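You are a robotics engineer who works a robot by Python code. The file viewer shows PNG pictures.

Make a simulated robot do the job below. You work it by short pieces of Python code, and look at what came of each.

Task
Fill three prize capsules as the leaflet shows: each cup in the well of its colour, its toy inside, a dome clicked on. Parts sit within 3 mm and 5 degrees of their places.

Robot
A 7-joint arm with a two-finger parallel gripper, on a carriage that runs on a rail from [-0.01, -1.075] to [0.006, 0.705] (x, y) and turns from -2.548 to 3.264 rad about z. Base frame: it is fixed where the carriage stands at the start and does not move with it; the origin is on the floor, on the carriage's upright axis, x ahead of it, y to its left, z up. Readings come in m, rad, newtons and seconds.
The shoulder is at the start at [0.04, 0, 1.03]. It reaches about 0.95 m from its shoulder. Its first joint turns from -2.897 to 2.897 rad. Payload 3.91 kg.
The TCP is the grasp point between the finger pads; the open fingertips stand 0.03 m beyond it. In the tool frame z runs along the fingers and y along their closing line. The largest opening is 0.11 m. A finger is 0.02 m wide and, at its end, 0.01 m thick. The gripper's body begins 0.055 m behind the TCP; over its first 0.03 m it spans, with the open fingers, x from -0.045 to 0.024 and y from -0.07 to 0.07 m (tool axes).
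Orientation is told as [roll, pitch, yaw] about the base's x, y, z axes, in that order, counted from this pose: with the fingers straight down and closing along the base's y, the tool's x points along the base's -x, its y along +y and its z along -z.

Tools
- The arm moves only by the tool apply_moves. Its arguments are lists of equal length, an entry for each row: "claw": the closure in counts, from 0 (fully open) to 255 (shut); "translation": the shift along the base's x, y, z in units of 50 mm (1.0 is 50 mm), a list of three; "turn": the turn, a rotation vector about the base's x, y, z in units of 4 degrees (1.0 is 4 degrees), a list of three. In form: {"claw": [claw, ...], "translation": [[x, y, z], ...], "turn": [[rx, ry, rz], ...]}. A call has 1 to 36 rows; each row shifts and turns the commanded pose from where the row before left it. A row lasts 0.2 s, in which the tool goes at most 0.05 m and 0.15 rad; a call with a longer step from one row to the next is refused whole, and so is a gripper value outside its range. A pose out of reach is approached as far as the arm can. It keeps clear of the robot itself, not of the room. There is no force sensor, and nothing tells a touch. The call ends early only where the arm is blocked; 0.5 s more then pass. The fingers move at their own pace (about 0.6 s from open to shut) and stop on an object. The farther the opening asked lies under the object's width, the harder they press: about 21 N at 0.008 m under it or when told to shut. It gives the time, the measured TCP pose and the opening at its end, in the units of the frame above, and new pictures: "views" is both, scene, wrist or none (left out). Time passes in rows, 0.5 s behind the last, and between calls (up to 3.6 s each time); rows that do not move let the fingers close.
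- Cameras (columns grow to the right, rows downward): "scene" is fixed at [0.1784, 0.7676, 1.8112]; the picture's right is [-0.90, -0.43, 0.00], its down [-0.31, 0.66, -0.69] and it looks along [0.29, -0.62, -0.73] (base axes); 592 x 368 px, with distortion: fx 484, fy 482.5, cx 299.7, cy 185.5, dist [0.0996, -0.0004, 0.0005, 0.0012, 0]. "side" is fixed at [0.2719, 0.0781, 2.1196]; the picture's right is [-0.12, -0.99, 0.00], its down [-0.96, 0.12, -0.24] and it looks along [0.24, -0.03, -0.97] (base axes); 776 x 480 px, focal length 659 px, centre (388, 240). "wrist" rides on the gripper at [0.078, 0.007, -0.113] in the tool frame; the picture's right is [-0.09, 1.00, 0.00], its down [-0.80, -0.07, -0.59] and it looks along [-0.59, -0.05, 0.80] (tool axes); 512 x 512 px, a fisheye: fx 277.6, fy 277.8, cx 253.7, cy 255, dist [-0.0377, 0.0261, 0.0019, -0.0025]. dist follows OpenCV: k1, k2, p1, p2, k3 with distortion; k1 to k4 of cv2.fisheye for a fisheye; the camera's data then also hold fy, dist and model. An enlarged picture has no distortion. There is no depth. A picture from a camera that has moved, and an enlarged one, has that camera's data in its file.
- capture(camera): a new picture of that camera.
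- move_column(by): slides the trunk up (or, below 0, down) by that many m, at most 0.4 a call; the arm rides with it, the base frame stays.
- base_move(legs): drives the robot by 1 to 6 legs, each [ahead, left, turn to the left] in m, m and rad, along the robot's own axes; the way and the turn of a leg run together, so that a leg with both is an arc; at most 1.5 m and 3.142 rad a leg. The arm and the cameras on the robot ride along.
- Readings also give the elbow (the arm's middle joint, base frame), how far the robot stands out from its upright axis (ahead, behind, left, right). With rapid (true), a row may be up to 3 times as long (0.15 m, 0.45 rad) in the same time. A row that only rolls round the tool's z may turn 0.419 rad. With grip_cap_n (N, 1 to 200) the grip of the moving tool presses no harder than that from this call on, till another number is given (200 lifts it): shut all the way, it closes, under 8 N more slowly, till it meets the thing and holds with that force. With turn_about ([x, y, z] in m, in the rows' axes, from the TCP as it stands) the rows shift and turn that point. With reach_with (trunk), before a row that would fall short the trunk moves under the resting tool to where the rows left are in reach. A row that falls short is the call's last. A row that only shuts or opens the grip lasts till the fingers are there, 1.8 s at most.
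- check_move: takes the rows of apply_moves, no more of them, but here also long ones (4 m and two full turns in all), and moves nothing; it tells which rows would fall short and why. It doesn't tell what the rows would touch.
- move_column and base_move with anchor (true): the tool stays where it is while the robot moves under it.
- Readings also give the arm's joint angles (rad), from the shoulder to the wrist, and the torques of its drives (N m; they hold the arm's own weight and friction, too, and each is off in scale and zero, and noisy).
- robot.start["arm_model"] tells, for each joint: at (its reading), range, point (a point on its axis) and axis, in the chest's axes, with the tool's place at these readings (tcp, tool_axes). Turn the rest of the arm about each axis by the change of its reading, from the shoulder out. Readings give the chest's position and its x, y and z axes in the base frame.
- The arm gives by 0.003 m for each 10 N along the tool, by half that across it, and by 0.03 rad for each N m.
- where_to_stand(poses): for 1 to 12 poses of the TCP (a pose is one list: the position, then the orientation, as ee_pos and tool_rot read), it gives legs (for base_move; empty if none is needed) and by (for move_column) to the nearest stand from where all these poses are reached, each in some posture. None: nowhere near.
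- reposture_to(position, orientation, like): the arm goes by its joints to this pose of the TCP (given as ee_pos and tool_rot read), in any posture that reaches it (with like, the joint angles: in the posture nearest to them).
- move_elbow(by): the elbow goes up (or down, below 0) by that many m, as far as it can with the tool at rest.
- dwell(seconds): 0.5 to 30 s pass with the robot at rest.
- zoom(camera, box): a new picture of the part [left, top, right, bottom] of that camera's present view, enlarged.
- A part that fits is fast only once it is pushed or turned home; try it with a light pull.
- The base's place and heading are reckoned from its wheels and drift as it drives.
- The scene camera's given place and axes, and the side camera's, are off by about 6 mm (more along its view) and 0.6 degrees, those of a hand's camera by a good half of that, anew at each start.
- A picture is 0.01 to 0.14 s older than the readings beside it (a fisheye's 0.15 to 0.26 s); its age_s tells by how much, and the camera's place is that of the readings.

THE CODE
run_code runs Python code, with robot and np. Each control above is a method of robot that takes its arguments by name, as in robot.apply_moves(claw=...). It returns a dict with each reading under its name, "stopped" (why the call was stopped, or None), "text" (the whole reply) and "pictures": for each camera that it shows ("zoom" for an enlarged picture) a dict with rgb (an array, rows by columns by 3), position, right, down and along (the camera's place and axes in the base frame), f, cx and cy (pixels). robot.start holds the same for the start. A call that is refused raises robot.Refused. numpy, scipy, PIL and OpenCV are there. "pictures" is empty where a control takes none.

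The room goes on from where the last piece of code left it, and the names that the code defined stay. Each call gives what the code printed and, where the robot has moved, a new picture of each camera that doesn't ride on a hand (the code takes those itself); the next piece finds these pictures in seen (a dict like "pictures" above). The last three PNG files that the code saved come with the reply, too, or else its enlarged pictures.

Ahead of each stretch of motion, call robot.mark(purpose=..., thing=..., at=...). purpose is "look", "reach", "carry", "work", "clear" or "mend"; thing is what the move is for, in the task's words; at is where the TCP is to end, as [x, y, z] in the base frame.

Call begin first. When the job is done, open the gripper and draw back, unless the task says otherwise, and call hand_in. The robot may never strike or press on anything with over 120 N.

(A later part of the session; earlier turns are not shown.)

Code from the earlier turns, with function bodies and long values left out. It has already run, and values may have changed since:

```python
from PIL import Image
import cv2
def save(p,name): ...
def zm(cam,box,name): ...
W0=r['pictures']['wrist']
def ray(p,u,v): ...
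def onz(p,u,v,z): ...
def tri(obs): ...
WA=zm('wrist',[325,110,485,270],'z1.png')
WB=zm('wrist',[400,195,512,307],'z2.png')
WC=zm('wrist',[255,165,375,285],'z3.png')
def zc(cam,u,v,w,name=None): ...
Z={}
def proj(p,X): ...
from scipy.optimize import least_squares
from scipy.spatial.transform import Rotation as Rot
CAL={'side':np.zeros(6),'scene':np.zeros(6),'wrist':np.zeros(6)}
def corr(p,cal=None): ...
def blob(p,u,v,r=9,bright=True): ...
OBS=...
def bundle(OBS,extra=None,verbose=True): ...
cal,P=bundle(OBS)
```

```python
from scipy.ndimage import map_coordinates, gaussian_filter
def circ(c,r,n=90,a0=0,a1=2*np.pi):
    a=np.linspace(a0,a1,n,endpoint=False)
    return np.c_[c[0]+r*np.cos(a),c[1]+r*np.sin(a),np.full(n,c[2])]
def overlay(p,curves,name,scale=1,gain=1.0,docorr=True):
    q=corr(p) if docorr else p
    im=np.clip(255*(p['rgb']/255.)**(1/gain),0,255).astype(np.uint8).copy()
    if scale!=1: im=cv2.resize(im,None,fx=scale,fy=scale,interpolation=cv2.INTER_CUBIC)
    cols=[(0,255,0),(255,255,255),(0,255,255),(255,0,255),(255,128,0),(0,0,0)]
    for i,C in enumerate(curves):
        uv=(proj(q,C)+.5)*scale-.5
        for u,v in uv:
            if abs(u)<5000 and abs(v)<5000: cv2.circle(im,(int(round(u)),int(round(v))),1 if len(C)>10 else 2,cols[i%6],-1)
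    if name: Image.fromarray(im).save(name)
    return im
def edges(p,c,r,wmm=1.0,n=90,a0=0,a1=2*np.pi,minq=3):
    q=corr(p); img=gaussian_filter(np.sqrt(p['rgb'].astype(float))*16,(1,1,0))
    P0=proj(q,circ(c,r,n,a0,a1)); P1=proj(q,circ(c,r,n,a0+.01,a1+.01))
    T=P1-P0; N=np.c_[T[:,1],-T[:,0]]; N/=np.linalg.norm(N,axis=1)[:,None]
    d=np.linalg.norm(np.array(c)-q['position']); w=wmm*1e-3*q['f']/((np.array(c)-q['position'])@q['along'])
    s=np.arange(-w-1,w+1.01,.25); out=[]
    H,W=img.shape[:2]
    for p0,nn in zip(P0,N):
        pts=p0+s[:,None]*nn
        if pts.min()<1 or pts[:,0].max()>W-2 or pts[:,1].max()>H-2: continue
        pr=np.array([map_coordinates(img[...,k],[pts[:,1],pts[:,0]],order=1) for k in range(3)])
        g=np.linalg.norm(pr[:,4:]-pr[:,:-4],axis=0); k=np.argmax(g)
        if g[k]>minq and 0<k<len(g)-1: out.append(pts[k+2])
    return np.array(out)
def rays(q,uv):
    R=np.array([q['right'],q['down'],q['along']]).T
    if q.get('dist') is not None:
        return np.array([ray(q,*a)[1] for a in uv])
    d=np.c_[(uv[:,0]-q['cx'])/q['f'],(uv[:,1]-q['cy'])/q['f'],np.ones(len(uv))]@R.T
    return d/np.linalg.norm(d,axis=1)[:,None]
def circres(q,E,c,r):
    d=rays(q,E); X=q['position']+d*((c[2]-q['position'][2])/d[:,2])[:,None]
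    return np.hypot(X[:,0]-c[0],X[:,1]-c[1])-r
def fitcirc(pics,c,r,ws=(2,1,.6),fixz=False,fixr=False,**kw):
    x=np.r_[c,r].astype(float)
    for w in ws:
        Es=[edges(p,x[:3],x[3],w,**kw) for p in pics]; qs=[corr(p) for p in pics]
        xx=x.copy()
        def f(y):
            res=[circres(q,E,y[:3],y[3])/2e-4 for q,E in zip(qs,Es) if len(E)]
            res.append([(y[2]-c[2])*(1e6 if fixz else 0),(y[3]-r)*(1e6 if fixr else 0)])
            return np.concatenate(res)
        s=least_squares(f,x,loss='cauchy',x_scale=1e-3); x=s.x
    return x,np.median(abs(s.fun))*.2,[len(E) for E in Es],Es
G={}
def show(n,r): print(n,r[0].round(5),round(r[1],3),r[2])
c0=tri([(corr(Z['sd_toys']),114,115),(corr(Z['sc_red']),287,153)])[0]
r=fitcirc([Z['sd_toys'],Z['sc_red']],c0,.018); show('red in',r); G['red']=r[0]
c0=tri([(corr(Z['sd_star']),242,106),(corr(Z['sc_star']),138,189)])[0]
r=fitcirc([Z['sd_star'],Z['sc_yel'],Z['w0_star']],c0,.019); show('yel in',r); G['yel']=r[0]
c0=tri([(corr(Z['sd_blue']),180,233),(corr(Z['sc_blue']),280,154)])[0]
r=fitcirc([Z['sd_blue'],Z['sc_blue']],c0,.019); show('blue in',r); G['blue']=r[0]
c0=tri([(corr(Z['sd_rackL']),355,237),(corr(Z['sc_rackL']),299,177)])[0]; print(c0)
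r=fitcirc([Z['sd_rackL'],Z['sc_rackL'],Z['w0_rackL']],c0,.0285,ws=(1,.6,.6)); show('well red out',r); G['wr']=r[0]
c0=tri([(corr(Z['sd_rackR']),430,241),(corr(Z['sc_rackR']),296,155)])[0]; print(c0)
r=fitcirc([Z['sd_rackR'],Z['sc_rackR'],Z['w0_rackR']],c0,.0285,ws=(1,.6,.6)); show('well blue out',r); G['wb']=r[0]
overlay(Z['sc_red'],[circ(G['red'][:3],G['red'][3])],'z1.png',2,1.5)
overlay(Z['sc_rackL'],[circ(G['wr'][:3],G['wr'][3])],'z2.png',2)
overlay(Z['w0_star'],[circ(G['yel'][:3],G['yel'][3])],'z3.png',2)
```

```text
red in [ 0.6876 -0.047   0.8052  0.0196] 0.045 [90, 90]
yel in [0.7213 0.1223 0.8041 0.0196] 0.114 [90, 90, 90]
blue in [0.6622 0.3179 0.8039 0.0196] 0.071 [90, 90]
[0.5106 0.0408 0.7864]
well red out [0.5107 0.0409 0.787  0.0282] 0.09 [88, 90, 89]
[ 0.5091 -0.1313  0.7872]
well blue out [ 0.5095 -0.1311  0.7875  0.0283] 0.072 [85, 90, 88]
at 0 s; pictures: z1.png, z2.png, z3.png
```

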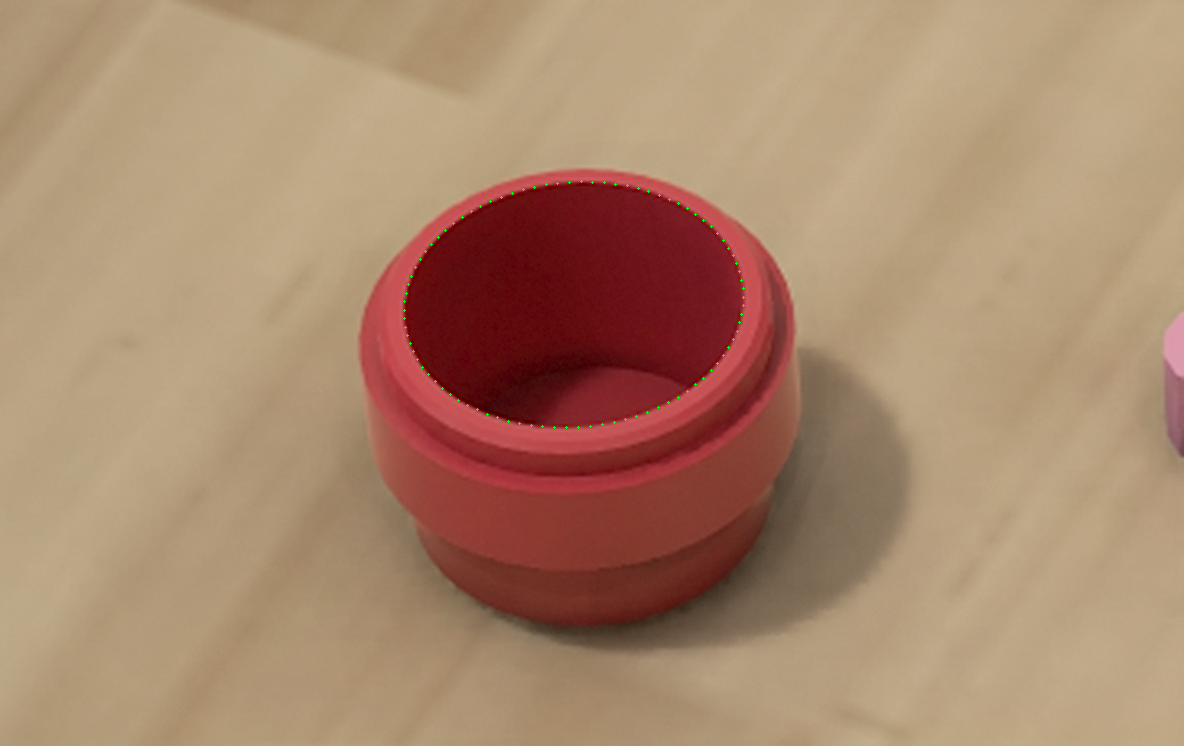

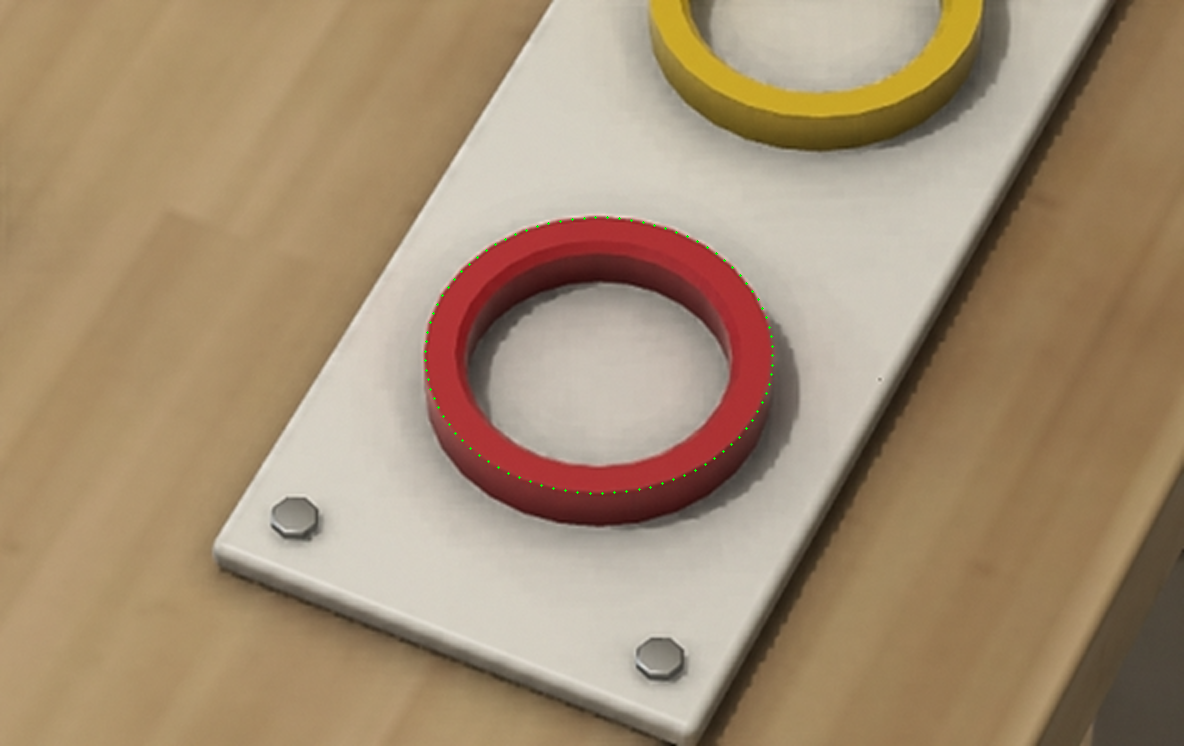

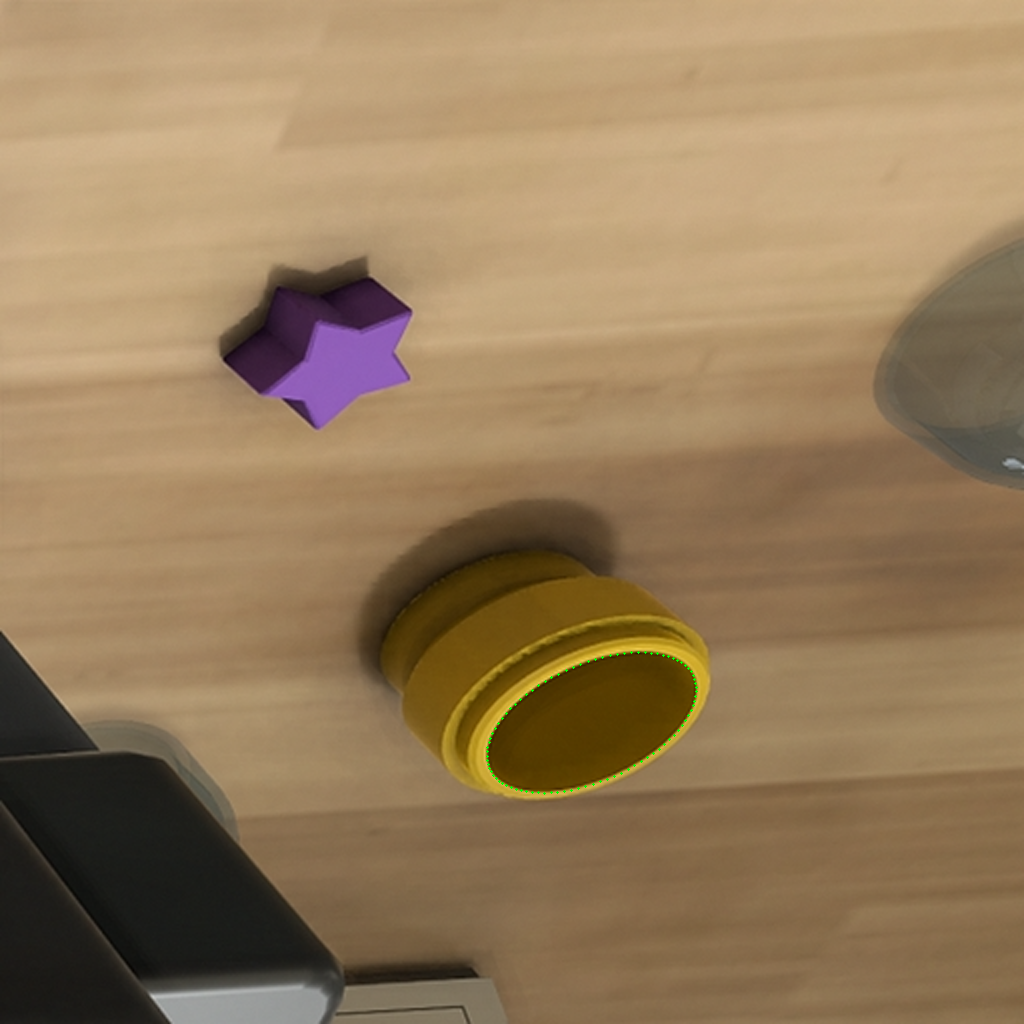

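```python
def zat(p,u,v,c,r,far=False):
    o,d=ray(corr(p),u,v); a=d[:2]@d[:2]; m=o[:2]-c[:2]; b=2*m@d[:2]; cc=m@m-r*r
    t=(-b+(1 if far else -1)*np.sqrt(b*b-4*a*cc))/(2*a); return (o+t*d)[2]
p=Z['sc_red']; c=G['red']
for n,u,v,r,far in [('bandtop',567,492,.025,0),('bandbot',580,570,.025,0),('foot',592,625,.0211,0),('floor',600,366,.0196,1),('neck chamfer',567,453,.0226,0),('neck bot',567,476,.0226,0)]:
    print(n, zat(p,u/2-.25,v/2-.25,c,r,far)-c[2])
p=Z['sc_rackL']; c=G['wr']
print('ring bottom',zat(p,300,262,c,.0283),'in bottom',zat(p,300,141,c,.0215,1))
q=corr(Z['sd_rackL'])
for u,v in [(258,240),(265,240),(445,240),(452,240)]:
    print(np.hypot(*(onz(q,u,v,.787)-c[:3])[:2]),np.hypot(*(onz(q,u,v,.785)-c[:3])[:2]))
print('star bottom',tri([(corr(Z['sc_star']),461.5,213),(corr(Z['w0_star']),184,139),(corr(Z['sd_star']),484,417.5)]))
print('star bottom',tri([(corr(Z['sc_star']),481,179),(corr(Z['w0_star']),139,143.5),(corr(Z['sd_star']),542,409)]))
ims=[]
for k in ['sc_d1','sc_d2','sd_d2','sd_d3']: 
    ims.append(cv2.resize(Z[k]['rgb'],(592,373)))
Image.fromarray(np.vstack([np.hstack(ims[:2]),np.hstack(ims[2:])])).save('z1.png')
save(Z['w0_d3'],'z2.png'); save(Z['w0_die'],'z3.png')
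```

```text
bandtop -0.005128554421320652
bandbot -0.018489688377878455
foot -0.03238100821146195
floor -0.03157519289782407
neck chamfer -0.0011313967128692148
neck bot -0.00502289718482829
ring bottom 0.7786449833336582 in bottom 0.778217020806347
0.023040206363002025 0.02305244367847208
0.021371134125900706 0.02137990612630662
0.021639638692363683 0.021668489583345926
0.023309257255566075 0.023341552529972234
star bottom (array([0.6249, 0.0615, 0.7722]), [np.float64(0.00040109723137498287), np.float64(0.00015875315196512622), np.float64(0.000328271542323503)])
star bottom (array([0.6256, 0.0441, 0.7723]), [np.float64(3.236841229621822e-05), np.float64(4.5058184416916296e-05), np.float64(7.036060837274375e-05)])
at 0 s; pictures: z1.png, z2.png, z3.png
```

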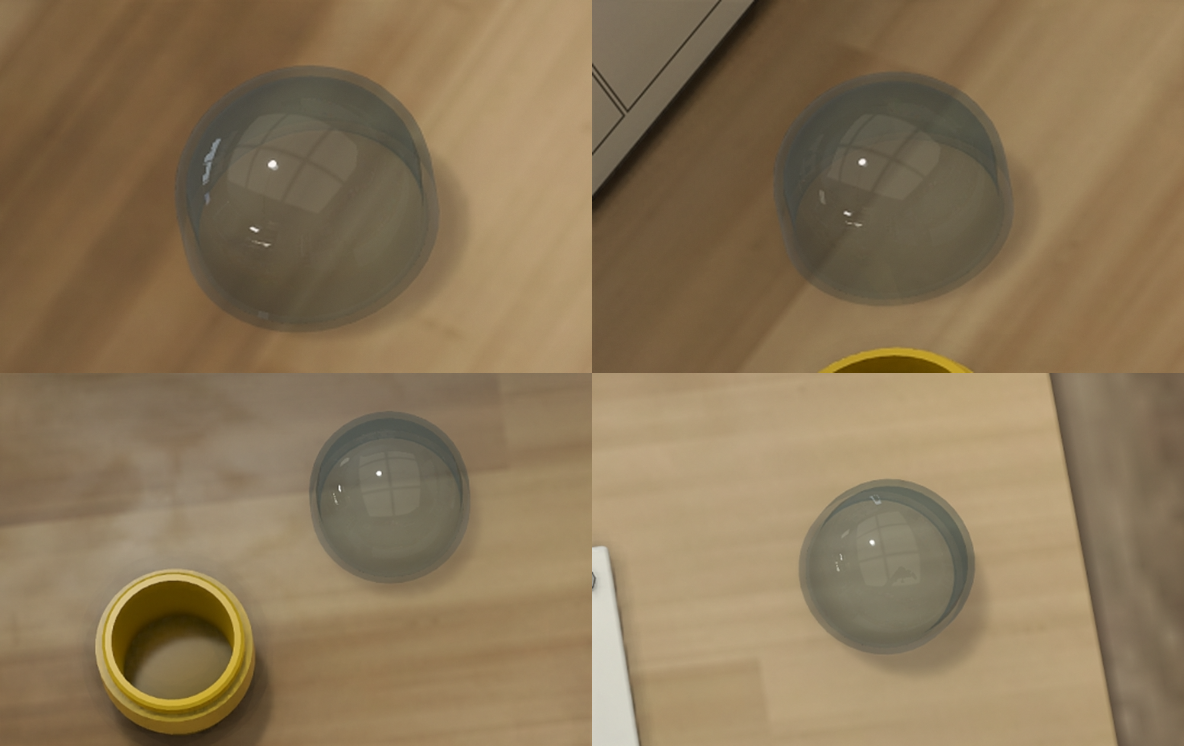

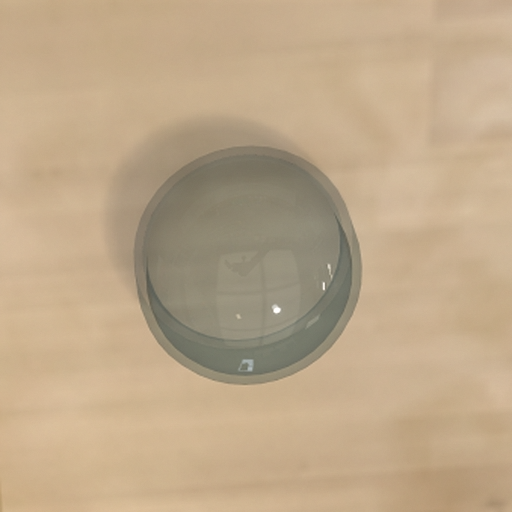

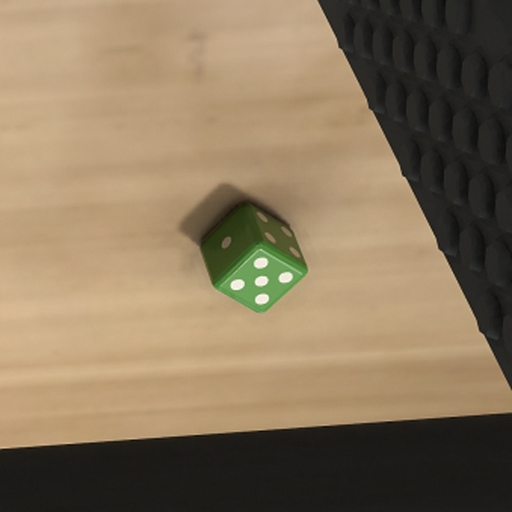

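```python
from scipy.spatial import ConvexHull
def domeprof(R,hc,he,n=14):
    t=np.linspace(0,np.pi/2*.98,n)
    return [(R,0.)]+[(R*np.cos(a),hc+he*np.sin(a)) for a in t]
def solid(c,prof,n=72,tilt=None):
    X=np.vstack([circ([0,0,z],r,n) for r,z in prof])
    if tilt is not None: X=Rot.from_rotvec([tilt[0],tilt[1],0]).apply(X)
    return X+np.array(c[:3])
def hull(q,X):
    uv=proj(q,X); h=ConvexHull(uv); return uv[h.vertices],h.equations
def siledges(p,X,wmm,n=140,minq=2.5):
    q=corr(p); V,_=hull(q,X); V=np.vstack([V,V[:1]])
    L=np.r_[0,np.cumsum(np.linalg.norm(np.diff(V,axis=0),axis=1))]
    t=np.linspace(0,L[-1],n,endpoint=False)
    f=lambda t:np.c_[np.interp(t%L[-1],L,V[:,0]),np.interp(t%L[-1],L,V[:,1])]
    P0=f(t); T=f(t+3)-f(t-3); N=np.c_[T[:,1],-T[:,0]]; N/=np.linalg.norm(N,axis=1)[:,None]
    img=gaussian_filter(np.sqrt(p['rgb'].astype(float))*16,(1.2,1.2,0))
    w=wmm*1e-3*q['f']/((X.mean(0)-q['position'])@q['along']); s=np.arange(-w-1,w+1.01,.25); out=[]
    H,W=img.shape[:2]
    for p0,nn in zip(P0,N):
        pts=p0+s[:,None]*nn
        if pts.min()<1 or pts[:,0].max()>W-2 or pts[:,1].max()>H-2: continue
        pr=np.array([map_coordinates(img[...,k],[pts[:,1],pts[:,0]],order=1) for k in range(3)])
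        g=np.linalg.norm(pr[:,4:]-pr[:,:-4],axis=0); k=np.argmax(g)
        if g[k]>minq and 0<k<len(g)-1: out.append(pts[k+2])
    return np.array(out)
def silres(q,E,X):
    _,eq=hull(q,X); d=(E@eq[:,:2].T+eq[:,2]).max(1)
    return d*((X.mean(0)-q['position'])@q['along'])/q['f']
def fitsil(pics,model,x0,ws=(2.5,1.2,.7),minq=2.):
    x=np.array(x0,float)
    for w in ws:
        Es=[siledges(p,model(x),w,minq=minq) for p in pics]; qs=[corr(p) for p in pics]
        f=lambda y:np.concatenate([silres(q,E,model(y))/2e-4 for q,E in zip(qs,Es) if len(E)])
        s=least_squares(f,x,loss='cauchy',x_scale=1e-3,diff_step=None); x=s.x
    return x,np.median(abs(s.fun))*.2,[len(E) for E in Es],Es
ZT=0.7722
c=onz(corr(Z['sd_d3']),295*776/592,194*480/373,ZT+.008)
r=fitsil([Z['sd_d3'],Z['sc_d3'],Z['w0_d3']],lambda x:solid(x[:3],domeprof(*x[3:])),[c[0],c[1],ZT,.025,.013,.02],ws=(2.5,2,1.2,.7)); show('d3',r); G['d3']=r[0]
c=onz(corr(Z['sd_blue']),591,241,ZT+.008)
r=fitsil([Z['sd_blue'],Z['sc_d1']],lambda x:solid(x[:3],domeprof(*x[3:])),[c[0],c[1],ZT,*G['d3'][3:]]); show('d1',r); G['d1']=r[0]
c=onz(corr(Z['sd_d2']),390*776/592,124*480/373,ZT+.008)
r=fitsil([Z['sd_d2'],Z['sc_d2']],lambda x:solid(x[:3],domeprof(*x[3:])),[c[0],c[1],ZT,*G['d3'][3:]]); show('d2',r); G['d2']=r[0]
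overlay(Z['sc_d3'],[circ([*G['d3'][:2],G['d3'][2]+z],rr,40) for rr,z in domeprof(*G['d3'][3:],n=6)],'z1.png',2)
def chk(target,yaw=0,cur=None):
    cur=np.array(cur if cur is not None else robot.start['ee_pos'])
    r=robot.check_move(claw=[0],translation=[list((np.array(target)-cur)/.05)],turn=[[0,0,yaw/4]])
    return r['text']
for n,t in [('blue',[.662,.318,.815]),('blue up',[.662,.318,.9]),('yel',[.721,.122,.815]),('d2',[*G['d2'][:2],.805]),('d2up',[*G['d2'][:2],.88]),('well',[.51,-.045,.82])]:
    print(n,chk(t))
```

```text
d3 [ 0.5336 -0.2734  0.7722  0.0263  0.0146  0.0202] 0.069 [140, 140, 140]
d1 [0.6516 0.2008 0.7708 0.0263 0.0145 0.0205] 0.048 [140, 140]
d2 [0.7689 0.0474 0.7709 0.0263 0.0145 0.0203] 0.041 [140, 140]
blue every row is in reach
blue up every row is in reach
yel every row is in reach
d2 every row is in reach
d2up every row is in reach
well every row is in reach
at 0 s; pictures: scene, side, z1.png
```

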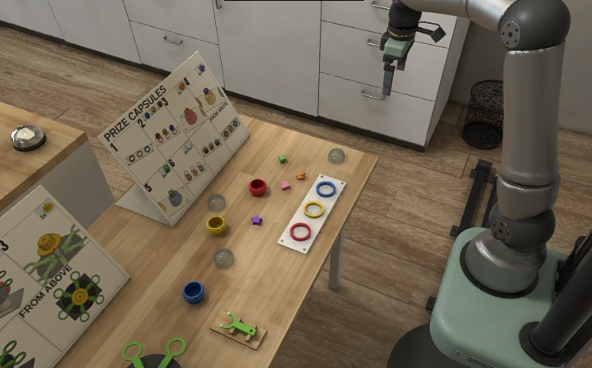

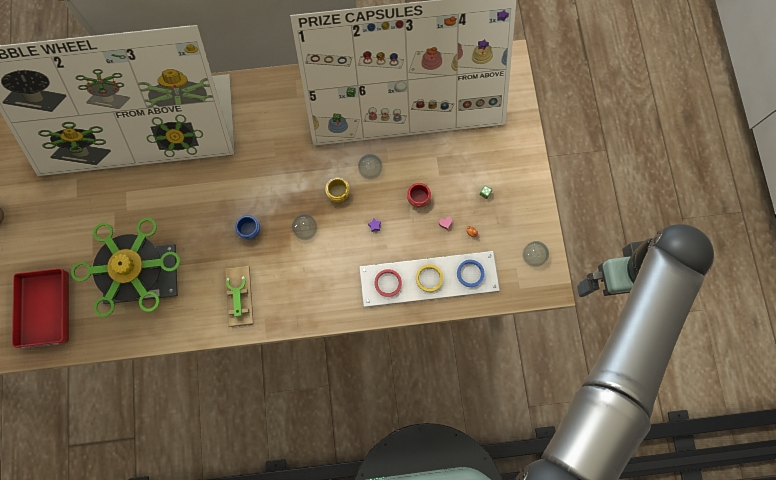

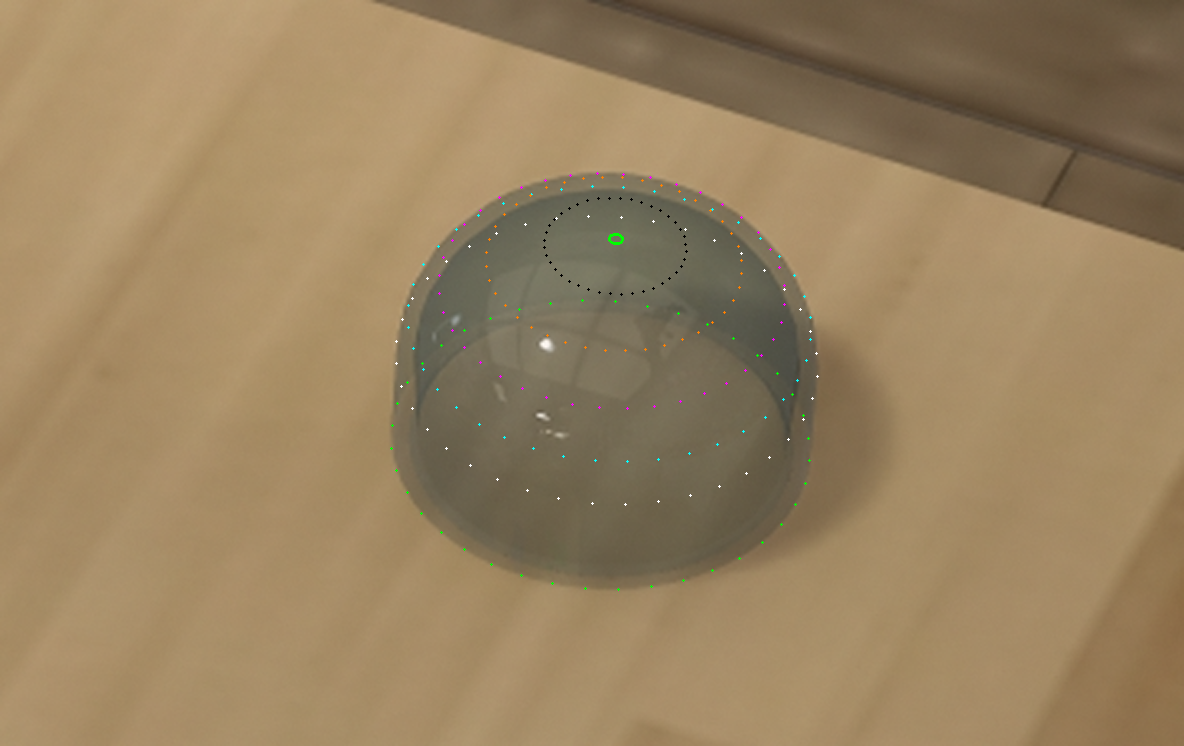

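```python
ST={'cmd':np.array(robot.start['ee_pos'],float),'yaw':0.0,'claw':0.0,'last':robot.start}
LOG=[]
def cl(w): return float(np.clip(255*(1-w/0.11),0,255))
def path(pts,rad=.04):
    pts=[np.array(p,float) for p in pts]; out=[pts[0]]
    for i in range(1,len(pts)-1):
        a,b,c=pts[i-1],pts[i],pts[i+1]
        la,lc=np.linalg.norm(a-b),np.linalg.norm(c-b)
        ra=min(rad,la*(.7 if i==1 else .5)); rc=min(rad,lc*(.7 if i==len(pts)-2 else .5))
        p0=b+(a-b)/la*ra; p2=b+(c-b)/lc*rc
        for t in np.linspace(0,1,15): out.append((1-t)**2*p0+2*t*(1-t)*b+t*t*p2)
    out.append(pts[-1]); return np.array(out)
def plan(wps,yaw=None,claw=None,v=.042,acc=.016,rad=.04,cw=(0.,.7),yw=(0.,1.),nmin=1):
    C=path([ST['cmd']]+list(wps),rad)
    L=np.r_[0,np.cumsum(np.linalg.norm(np.diff(C,axis=0),axis=1))]; D=L[-1]
    dy=0 if yaw is None else yaw-ST['yaw']
    n=nmin
    while True:
        k=np.arange(n); sp=np.minimum(np.minimum((k+.6)*acc,(n-k-.5)*acc*.8),v)
        if sp.sum()>=D:
            s=np.cumsum(sp)/sp.sum()
            u=np.clip(((k+1)/n-yw[0])/(yw[1]-yw[0]),0,1); ys=dy*(.5*u+.5*u*u*(3-2*u))
            if np.abs(np.diff(np.r_[0,ys])).max()<8.3: break
        n+=1
    Pp=np.array([np.interp(s*D,L,C[:,j]) for j in range(3)]).T
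    c1=ST['claw'] if claw is None else claw
    u=np.clip(((k+1)/n-cw[0])/(cw[1]-cw[0]),0,1)
    cs=np.where(u>0,c1,ST['claw'])
    return Pp,ST['yaw']+ys,cs
def run(Pp,ys,cs,**kw):
    Pp=np.array(Pp,float); ys=np.array(ys,float)
    tr=np.diff(np.vstack([ST['cmd'],Pp]),axis=0)/.05; tu=np.diff(np.r_[ST['yaw'],ys])/4
    r=robot.apply_moves(claw=[int(round(c)) for c in cs],translation=tr.tolist(),turn=[[0,0,float(t)] for t in tu],**kw)
    ST.update(cmd=Pp[-1].copy(),yaw=float(ys[-1]),claw=float(cs[-1]),last=r); LOG.append((ST['cmd'].copy(),ST['yaw'],r))
    print('rows',len(Pp),'t',r['time'],'stopped',r['stopped'],'cmd',ST['cmd'],ST['yaw'],'ee',np.array(r['ee_pos']),'err mm',((np.array(r['ee_pos'])-ST['cmd'])*1000).round(1),'rot',np.degrees(r['tool_rot']).round(2),'w',r['gripper_width'])
    print('  tau',r['joint torques'],'chest',r['chest position'])
    return r
def go(wps,yaw=None,claw=None,kw=None,**k): return run(*plan(wps,yaw,claw,**k),**(kw or {}))
def zw(X,w,name=None,cam='wrist'):
    b=dict(robot.capture(camera=cam)['pictures'][cam]) if cam=='wrist' else dict(robot.start['pictures'][cam])
    b['cam']=cam; u,v=proj(corr(b),X)[0]
    return zc(cam,u,v,w,name)
t=[G['red'][0],G['red'][1],.868]
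robot.mark(purpose='reach',thing='red cup',at=[t[0],t[1],ZT+.043])
r=go([[t[0]-.01,t[1]-.01,.94],t],claw=cl(.076),rad=.08,kw=dict(views='wrist'))
W1=r['pictures']['wrist']; W1['cam']='wrist'; save(W1,'z1.png')
Z['w1_red']=zw(G['red'][:3],150,'z2.png')
```

```text
rows 14 t 3.2 stopped None cmd [ 0.6876 -0.047   0.868 ] 0.0 ee [ 0.6874 -0.0467  0.8668] err mm [-0.2  0.3 -1.2] rot [-0.06  0.06  0.  ] w 0.0759
  tau [0.17, -25.85, 0.33, -7.21, -0.19, -0.05, -0.14] chest [-0.0005, 0.0001, 1.03]
at 4 s; pictures: scene, side, z1.png, z2.png
```

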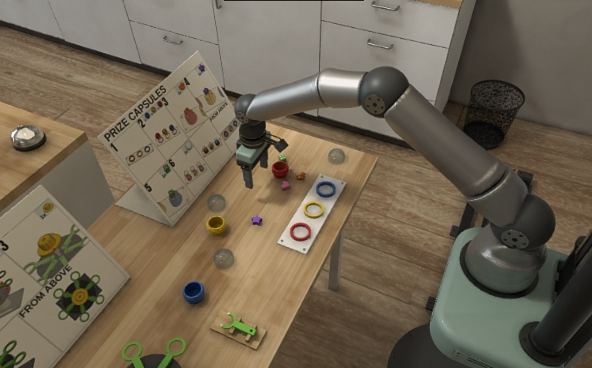

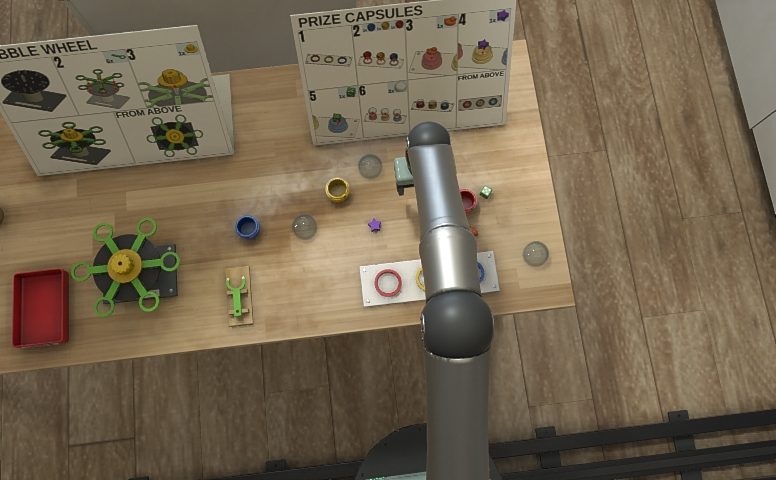

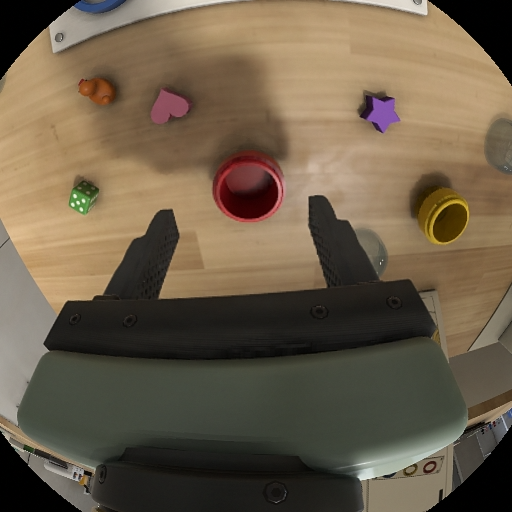

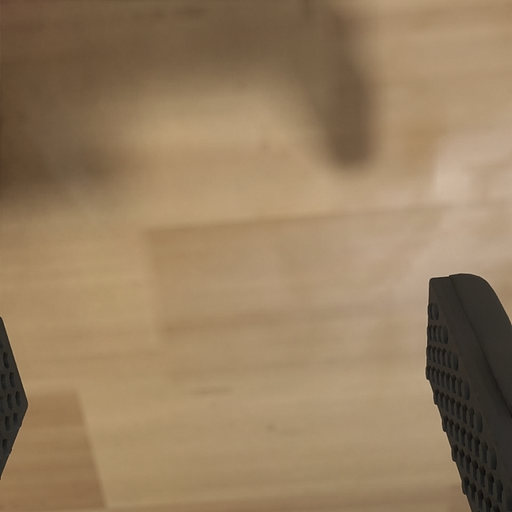

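```python
r=robot.capture(camera='wrist'); W1b=r['pictures']['wrist']; W1b['cam']='wrist'; save(W1b,'z1.png'); print(r.keys(), r.get('time'))
Z['sc_red2']=zc('scene',283,171,72,'z2.png')
Z['sd_red2']=zc('side',470,205,110,'z3.png')
```

```text
dict_keys(['stopped', 'text', 'taken', 'pictures']) None
at 4 s; pictures: z1.png, z2.png, z3.png
```

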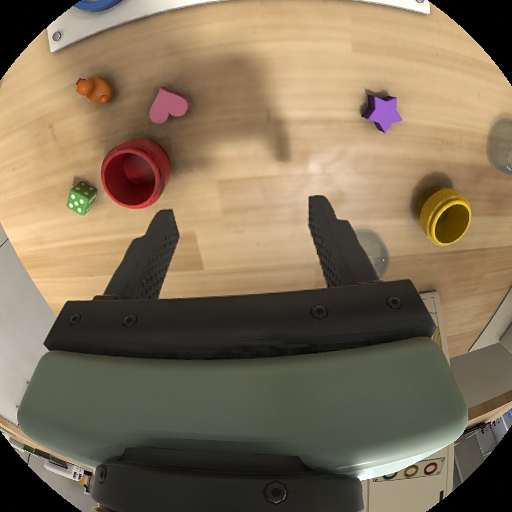

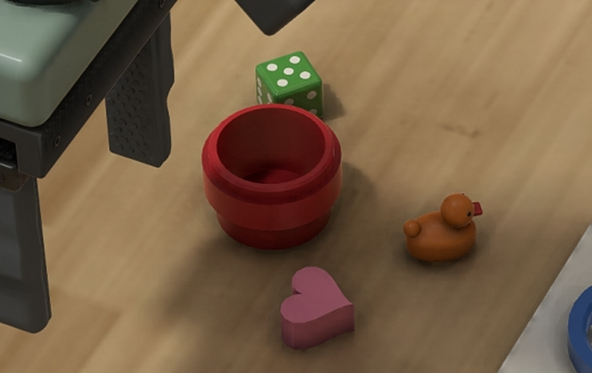

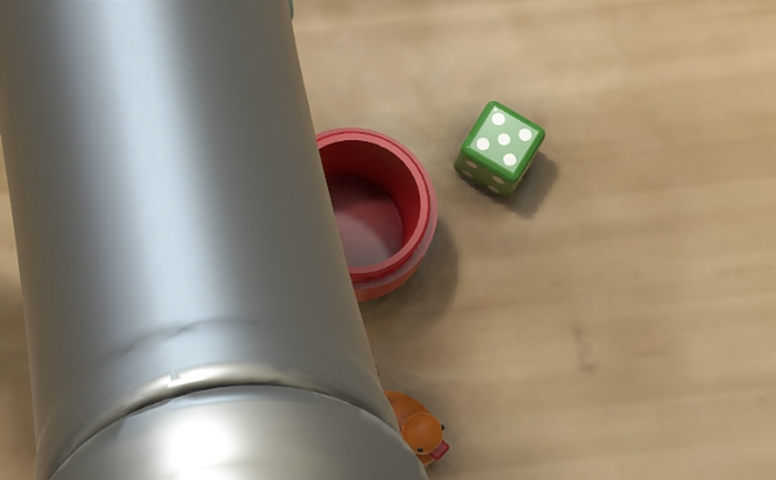

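```python
Z['w1_red']=zc('wrist',122,180,130,'z1.png')
Z['w1_star']=zc('wrist',383,111,70,'z2.png')
Z['w1_duck']=zc('wrist',85,70,100,'z3.png')
Z['w1_yel']=zc('wrist',445,216,86)
Z['w1_die']=zc('wrist',82,197,70)
Z['w1_fL']=zc('wrist',160,230,86)
Z['w1_fR']=zc('wrist',325,218,86)
print(Z['w1_red']['position'],W1['position'])
```

```text
[ 0.6081 -0.0405  0.9796] [ 0.6083 -0.0403  0.9791]
at 4 s; pictures: z1.png, z2.png, z3.png
```

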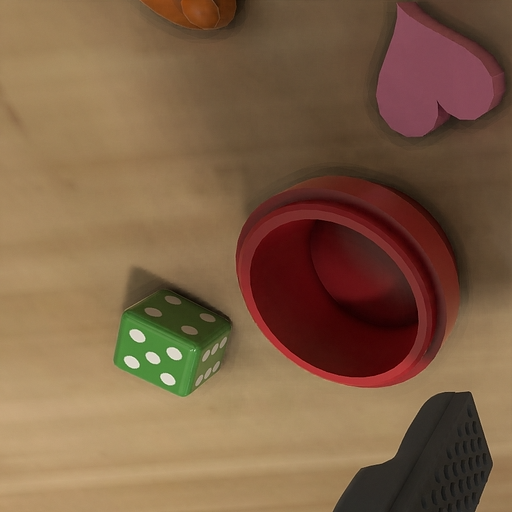

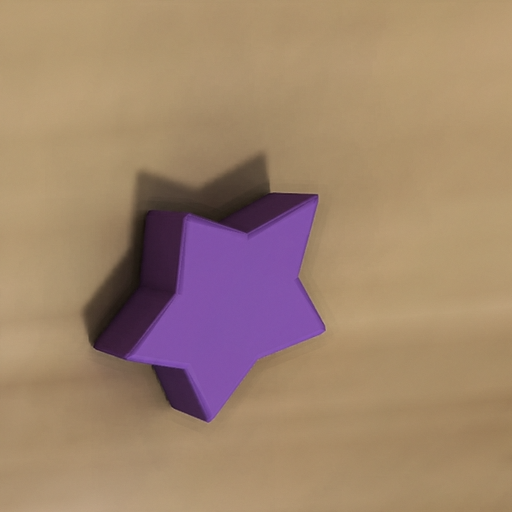

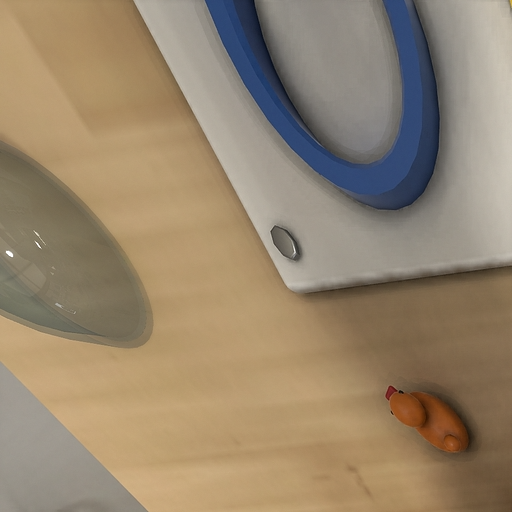

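```python
def gam(p,name,g=2.2,s=1):
    im=np.clip(255*(p['rgb']/255.)**(1/g),0,255).astype(np.uint8)
    if s!=1: im=cv2.resize(im,None,fx=s,fy=s,interpolation=cv2.INTER_CUBIC)
    Image.fromarray(im).save(name)
gam(Z['w1_fL'],'z1.png');gam(Z['w1_fR'],'z2.png');save(Z['w1_die'],'z3.png')
```

```text
at 4 s; pictures: z1.png, z2.png, z3.png
```

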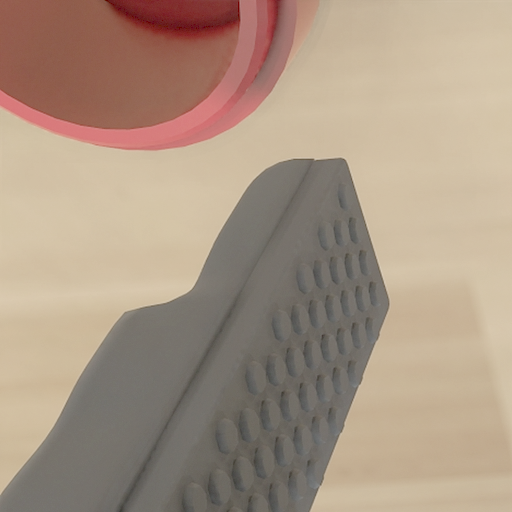

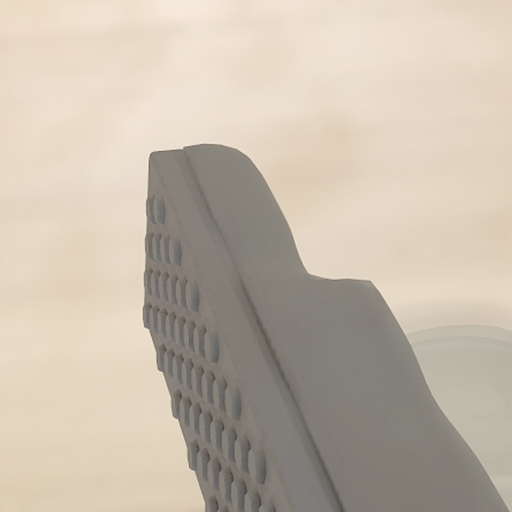

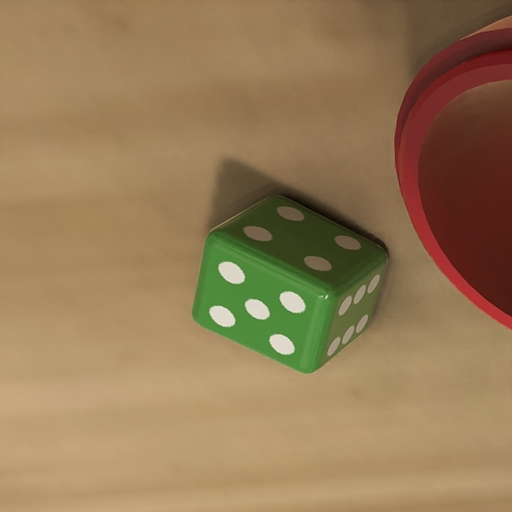

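```python
R0=np.diag([-1.,1,-1])
def toolR(rpy): return Rot.from_euler('xyz',rpy).as_matrix()@R0
for p,r in ((W0,robot.start),(W1,LOG[-1][2])):
    Rt=toolR(r['tool_rot']); print(Rt.T@(p['position']-np.array(r['ee_pos'])),(Rt.T@np.array([p['right'],p['down'],p['along']]).T).T.ravel())
Rt=toolR(LOG[-1][2]['tool_rot']); MP=Rt.T@(W1['position']-np.array(LOG[-1][2]['ee_pos'])); MR=Rt.T@np.array([W1['right'],W1['down'],W1['along']]).T
def intool(p):
    q=dict(p); q['position']=MP.copy(); q['right'],q['down'],q['along']=MR.T; q.pop('st',None); return q
for k,p in Z.items():
    if k[:2] in('w0','w1'): p['st']=k[:2]
for p in (WA,WB,WC,W0): p['st']='w0'
W1b['st']='w1'
NU={}
def corr(p,cal=None,nu=None):
    c=(cal or CAL)[p['cam']]
    nu=NU if nu is None else nu
    R=np.array([p['right'],p['down'],p['along']],float).T
    U,_,Vt=np.linalg.svd(R); R=U@Vt
    q=dict(p); q['position']=np.array(p['position'])+R@c[:3]
    R2=R@Rot.from_rotvec(c[3:]).as_matrix()
    if p.get('st') in nu:
        e=nu[p['st']]; q['position']=q['position']+e[:3]; R2=Rot.from_rotvec(e[3:]).as_matrix()@R2
    q['right'],q['down'],q['along']=R2.T
    return q
for p,u,v,s in [(Z['w1_fL'],345,158,-1),(Z['w1_fL'],389,303,-1),(Z['w1_fR'],150,151,1),(Z['w1_fR'],143,326,1),(WC,331,145,1),(WC,320,263,1)]:
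    print(onz(corr(intool(p)),u,v,.03))
OBS+=[('die',Z['w1_die'],*blob(Z['w1_die'],257,309,18)),('b3',Z['w1_duck'],283.5,242.5),
 ('s1',Z['w1_star'],209,422),('s2',Z['w1_star'],125,357),('s3',Z['w1_star'],187,213),('s4',Z['w1_star'],319,195),('s5',Z['w1_star'],326,330)]
for n,p,u,v in OBS[-7:]: print(n,(onz(corr(p),u,v,P[n][2])-P[n])*1000)
```

```text
[ 0.0784  0.0058 -0.1118] [-0.0888  0.996  -0.0005 -0.802  -0.0718 -0.593  -0.5907 -0.0523  0.8052]
[ 0.0792  0.0063 -0.1122] [-0.0871  0.9962  0.0012 -0.8017 -0.0695 -0.5937 -0.5913 -0.0527  0.8048]
[ 0.0109 -0.0461  0.03  ]
[-0.0083 -0.046   0.03  ]
[0.0116 0.0321 0.03  ]
[-0.0094  0.032   0.03  ]
[0.0116 0.0489 0.03  ]
[-0.0076  0.0491  0.03  ]
die [-1.052  -7.4067  0.    ]
b3 [-5.4988 -7.5254  0.    ]
s1 [-2.1502 -0.0033  0.    ]
s2 [-2.4754 -0.1754  0.    ]
s3 [-2.9291  0.1039  0.    ]
s4 [-2.9729  0.5417  0.    ]
s5 [-2.5762  0.513   0.    ]
at 4 s; pictures: none, as the robot has not moved
```

```python
Z['w1_b1']=zc('wrist',415,22,44)
FOBS=[(Z['w1_fL'],345,158,1,-1,.0759),(Z['w1_fL'],389,303,-1,-1,.0759),(Z['w1_fR'],150,151,1,1,.0759),(Z['w1_fR'],143,326,-1,1,.0759),(WC,331,145,1,1,.1099),(WC,320,263,-1,1,.1099)]
COBS=[] # name,pic,edge points
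CIR={}
def addc(n,p,ws=(3,1.5,.7),**kw):
    x=CIR[n]; r=fitcirc([p],x[:3],x[3],ws=ws,fixr=True,**kw); E=r[3][0]
    e=circres(corr(p),E,r[0][:3],r[0][3]); E=E[abs(e)<3e-4]
    COBS.append((n,p,E[::3])); print(n,p['cam'],p.get('st'),((r[0]-x)*1000).round(1),round(r[1],3),len(E))
CIR.update(yel=G['yel'].copy(),blue=G['blue'].copy(),red0=G['red'].copy(),wr=G['wr'].copy(),wb=G['wb'].copy())
def addc2(n,pics,w=.6):
    x=CIR[n]
    for p in pics:
        E=edges(p,x[:3],x[3],w); e=circres(corr(p),E,x[:3],x[3]); E=E[abs(e)<5e-4]; COBS.append((n,p,E[::3]))
addc2('yel',[Z['sd_star'],Z['sc_yel'],Z['w0_star']]); addc2('blue',[Z['sd_blue'],Z['sc_blue']]); addc2('red0',[Z['sd_toys'],Z['sc_red']])
addc2('wr',[Z['sd_rackL'],Z['sc_rackL'],Z['w0_rackL']]); addc2('wb',[Z['sd_rackR'],Z['sc_rackR'],Z['w0_rackR']])
FP=np.array([.0096,.0005,.03])
def bundle2(verbose=True):
    global FP
    names=sorted({o[0] for o in OBS}); cn=sorted({o[0] for o in COBS})
    sts=sorted({o[1].get('st') for o in OBS+COBS if o[1].get('st')})
    cams=['side','scene','wrist']
    for n in names:
        if n not in P: P[n]=tri([(corr(p),u,v) for m,p,u,v in OBS if m==n])[0]
    x0=np.concatenate([CAL[c] for c in cams]+[P[n] for n in names]+[CIR[n] for n in cn]+[NU.get(s,np.zeros(6)) for s in sts]+[FP])
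    def f(x,ret=False):
        cal={c:x[6*i:6*i+6] for i,c in enumerate(cams)}; k=18
        PP={n:x[k+3*i:k+3*i+3] for i,n in enumerate(names)}; k+=3*len(names)
        CC={n:x[k+4*i:k+4*i+4] for i,n in enumerate(cn)}; k+=4*len(cn)
        nu={s:x[k+6*i:k+6*i+6] for i,s in enumerate(sts)}; fp=x[-3:]
        cache={}
        def Q(p):
            if id(p) not in cache: cache[id(p)]=corr(p,cal,nu)
            return cache[id(p)]
        res=[];det=[]
        for n,p,u,v in OBS:
            q=Q(p); e=proj(q,PP[n])[0]-[u,v]; d=(PP[n]-q['position'])@q['along']
            e=e*d/q['f']; det.append((n,p.get('st',p['cam']),e*1000)); res.append(e/0.0002)
        for n,p,E in COBS:
            e=circres(Q(p),E,CC[n][:3],CC[n][3]); res.append(e/0.0005); det.append((n,p.get('st',p['cam']),np.array([e.std()*1000])))
        for p,u,v,sx,sy,w in FOBS:
            q=corr(intool(p),cal,nu); X=np.array([sx*fp[0],sy*(w/2+fp[1]),fp[2]]); e=(proj(q,X)[0]-[u,v])*((X-q['position'])@q['along'])/q['f']
            res.append(e/0.0004); det.append(('fing','',e*1000))
        res.append((fp-[.0098,.0005,.03])/[.0004,.0005,.0007])
        for c in cams:
            s=1 if c!='wrist' else .7
            res+= [cal[c][:3]/(np.array([.004,.004,.007])*s),cal[c][3:]/(.007*s)]
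        for s in sts: res+=[nu[s][:3]/.0005,nu[s][3:]/.0015]
        zb=np.array([PP[k][2] for k in ('b1','b2','b3','b4')]); res.append((zb-zb.mean())/0.0001)
        zb=np.array([PP[k][2] for k in ('s1','s2','s3','s4','s5')]); res.append((zb-zb.mean())/0.0001)
        cz=[n for n in cn if n in('yel','blue','red0','red1')]
        zb=np.array([CC[k][2] for k in cz]); res.append((zb-zb.mean())/0.0001)
        zb=np.array([CC[k][3] for k in cz]); res.append((zb-zb.mean())/0.00005)
        res.append([(CC['wr'][2]-CC['wb'][2])/1e-4])
        if ret: return cal,PP,CC,nu,fp,det
        return np.concatenate(res)
    s=least_squares(f,x0,x_scale=0.001,loss='soft_l1',f_scale=2)
    cal,PP,CC,nu,fp,det=f(s.x,True)
    CAL.update(cal);P.update(PP);CIR.update(CC);NU.update(nu);FP=fp
    if verbose:
        for d in det:
            if verbose==2 or abs(d[2]).max()>.3: print(d[0],d[1],d[2].round(2),end=' | ')
        print('cost',s.cost)
        for D in (cal,PP,CC,nu): print(D)
        print(fp)
bundle2()
```

```text
s3 w0 [ 0.01 -0.41] | fing  [ 0.01 -0.95] | fing  [-0.12  0.56] | cost 29.066223485053744
{'side': array([ 0.0034, -0.0026,  0.0036,  0.0012,  0.0001, -0.0002]), 'scene': array([ 0.0051, -0.0031,  0.0088, -0.0032,  0.0006,  0.0043]), 'wrist': array([ 0.0075,  0.0003,  0.0052, -0.0064,  0.0026,  0.0052])}
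{'b1': array([0.5435, 0.0893, 0.7863]), 'b2': array([0.4795, 0.0897, 0.7863]), 'b3': array([ 0.5418, -0.1708,  0.7862]), 'b4': array([ 0.4778, -0.1704,  0.7862]), 'die': array([ 0.6788, -0.1845,  0.7983]), 's1': array([0.6512, 0.0573, 0.7919]), 's2': array([0.6413, 0.0427, 0.7919]), 's3': array([0.6244, 0.0477, 0.7919]), 's4': array([0.624 , 0.0651, 0.792 ]), 's5': array([0.6405, 0.0711, 0.792 ])}
{'blue': array([0.6608, 0.3184, 0.8112, 0.0194]), 'red0': array([ 0.6863, -0.0425,  0.8113,  0.0194]), 'wb': array([ 0.5102, -0.1256,  0.7935,  0.0279]), 'wr': array([0.5113, 0.0444, 0.7934, 0.0279]), 'yel': array([0.7192, 0.1251, 0.8112, 0.0194])}
{'w0': array([-0.0002,  0.0001,  0.0001,  0.0002, -0.    ,  0.0005]), 'w1': array([ 0.0002,  0.0001, -0.0001,  0.0001, -0.0005, -0.0004])}
[0.0098 0.0007 0.0299]
at 4 s; pictures: 061_zoom.png
```

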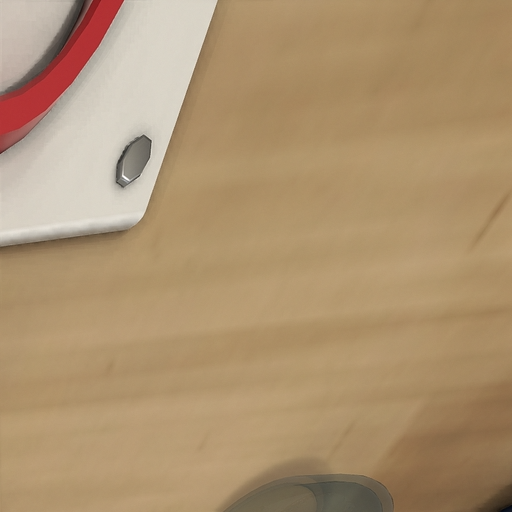

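```python
Z['w1_b1']['st']='w1'
OBS.append(('b1',Z['w1_b1'],134.5,160))
c=onz(corr(Z['w1_red']),335,299,.8112); print(c)
r=fitcirc([Z['w1_red'],Z['sc_red2']],c,.0194,fixr=True); show('red1',r); CIR['red1']=r[0]
addc2('red1',[Z['w1_red'],Z['sc_red2']]); addc2('yel',[Z['w1_yel']],w=1.)
bundle2()
ZT=CIR['yel'][2]-.032; print(ZT)
# die
p=Z['w1_die']; q=corr(p)
D=np.array([onz(q,*blob(p,u,v,18),P['die'][2]) for u,v in [(231,272),(292,302),(282,344),(222,317)]])
print(D, [np.degrees(np.arctan2(*(D[(i+1)%4]-D[i])[1::-1])) for i in range(4)])
q=corr(Z['sd_toys'])
print('heart',[onz(q,u,v,ZT+.013)[:2] for u,v in [(254,322),(275,295),(325,283),(346,303),(317,363)]])
print('head',tri([(corr(Z['sd_toys']),507,390),(corr(Z['sc_toys']),416.5,211),(corr(Z['w1_duck']),408,409)]))
print('tail',tri([(corr(Z['sd_toys']),462.5,356.5),(corr(Z['sc_toys']),372,229),(corr(Z['w1_duck']),453,443)]))
```

```text
[ 0.6634 -0.1213  0.8112]
red1 [ 0.6642 -0.1212  0.8119  0.0194] 0.052 [90, 16]
s3 w0 [ 0.01 -0.39] | red1 scene [0.4] | fing  [ 0.01 -0.96] | fing  [-0.13  0.54] | cost 32.97743173016925
{'side': array([ 0.0032, -0.003 ,  0.0029,  0.0008, -0.    , -0.0006]), 'scene': array([ 0.005 , -0.0027,  0.0082, -0.0031,  0.0006,  0.004 ]), 'wrist': array([ 0.0073,  0.0004,  0.0052, -0.0058,  0.0037,  0.0056])}
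{'b1': array([0.5434, 0.0895, 0.7861]), 'b2': array([0.4793, 0.09  , 0.7861]), 'b3': array([ 0.5417, -0.1707,  0.786 ]), 'b4': array([ 0.4777, -0.1703,  0.786 ]), 'die': array([ 0.6787, -0.1842,  0.7981]), 's1': array([0.6511, 0.0576, 0.7917]), 's2': array([0.6412, 0.0431, 0.7917]), 's3': array([0.6243, 0.048 , 0.7918]), 's4': array([0.6239, 0.0655, 0.7918]), 's5': array([0.6404, 0.0715, 0.7918])}
{'blue': array([0.6606, 0.3188, 0.8111, 0.0194]), 'red0': array([ 0.6862, -0.0422,  0.8112,  0.0194]), 'red1': array([ 0.6645, -0.1215,  0.8111,  0.0194]), 'wb': array([ 0.5101, -0.1254,  0.7933,  0.0279]), 'wr': array([0.5111, 0.0447, 0.7932, 0.0279]), 'yel': array([0.719 , 0.1255, 0.8111, 0.0194])}
{'w0': array([-0.0002,  0.    , -0.    , -0.0005, -0.0004,  0.0007]), 'w1': array([ 0.0002,  0.0001,  0.    ,  0.0009, -0.0001, -0.0007])}
[0.0098 0.0007 0.0299]
0.7791059533447564
[[ 0.6722 -0.1849  0.7981]
 [ 0.678  -0.1777  0.7981]
 [ 0.6851 -0.1835  0.7981]
 [ 0.6793 -0.1907  0.7981]] [np.float64(50.858320725014096), np.float64(-39.2220729011801), np.float64(-128.92538206232203), np.float64(140.82492357021428)]
heart [array([ 0.6239, -0.0762]), array([ 0.6313, -0.0836]), array([ 0.6331, -0.0988]), array([ 0.6263, -0.1041]), array([ 0.6092, -0.0929])]
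head (array([ 0.5927, -0.1463,  0.7968]), [np.float64(0.0003746561337498036), np.float64(0.00011965355443315562), np.float64(0.0002709593629610834)])
tail (array([ 0.6056, -0.1358,  0.7916]), [np.float64(0.00037508380788017624), np.float64(0.0003905092604605586), np.float64(0.00028691873294866513)])
at 4 s; pictures: none, as the robot has not moved
```

```python
a=zc('wrist',122,180,130); b=zc('scene',283,171,72); c_=zc('side',470,205,110); a['st']='w1'
for p,n in ((a,'z1.png'),(b,'z2.png'),(c_,'z3.png')):
    print(p['age_s']); overlay(p,[circ(CIR['red1'][:3],.0194)],n)
```

```text
0.186
0.041
0.045
at 4 s; pictures: z1.png, z2.png, z3.png
```

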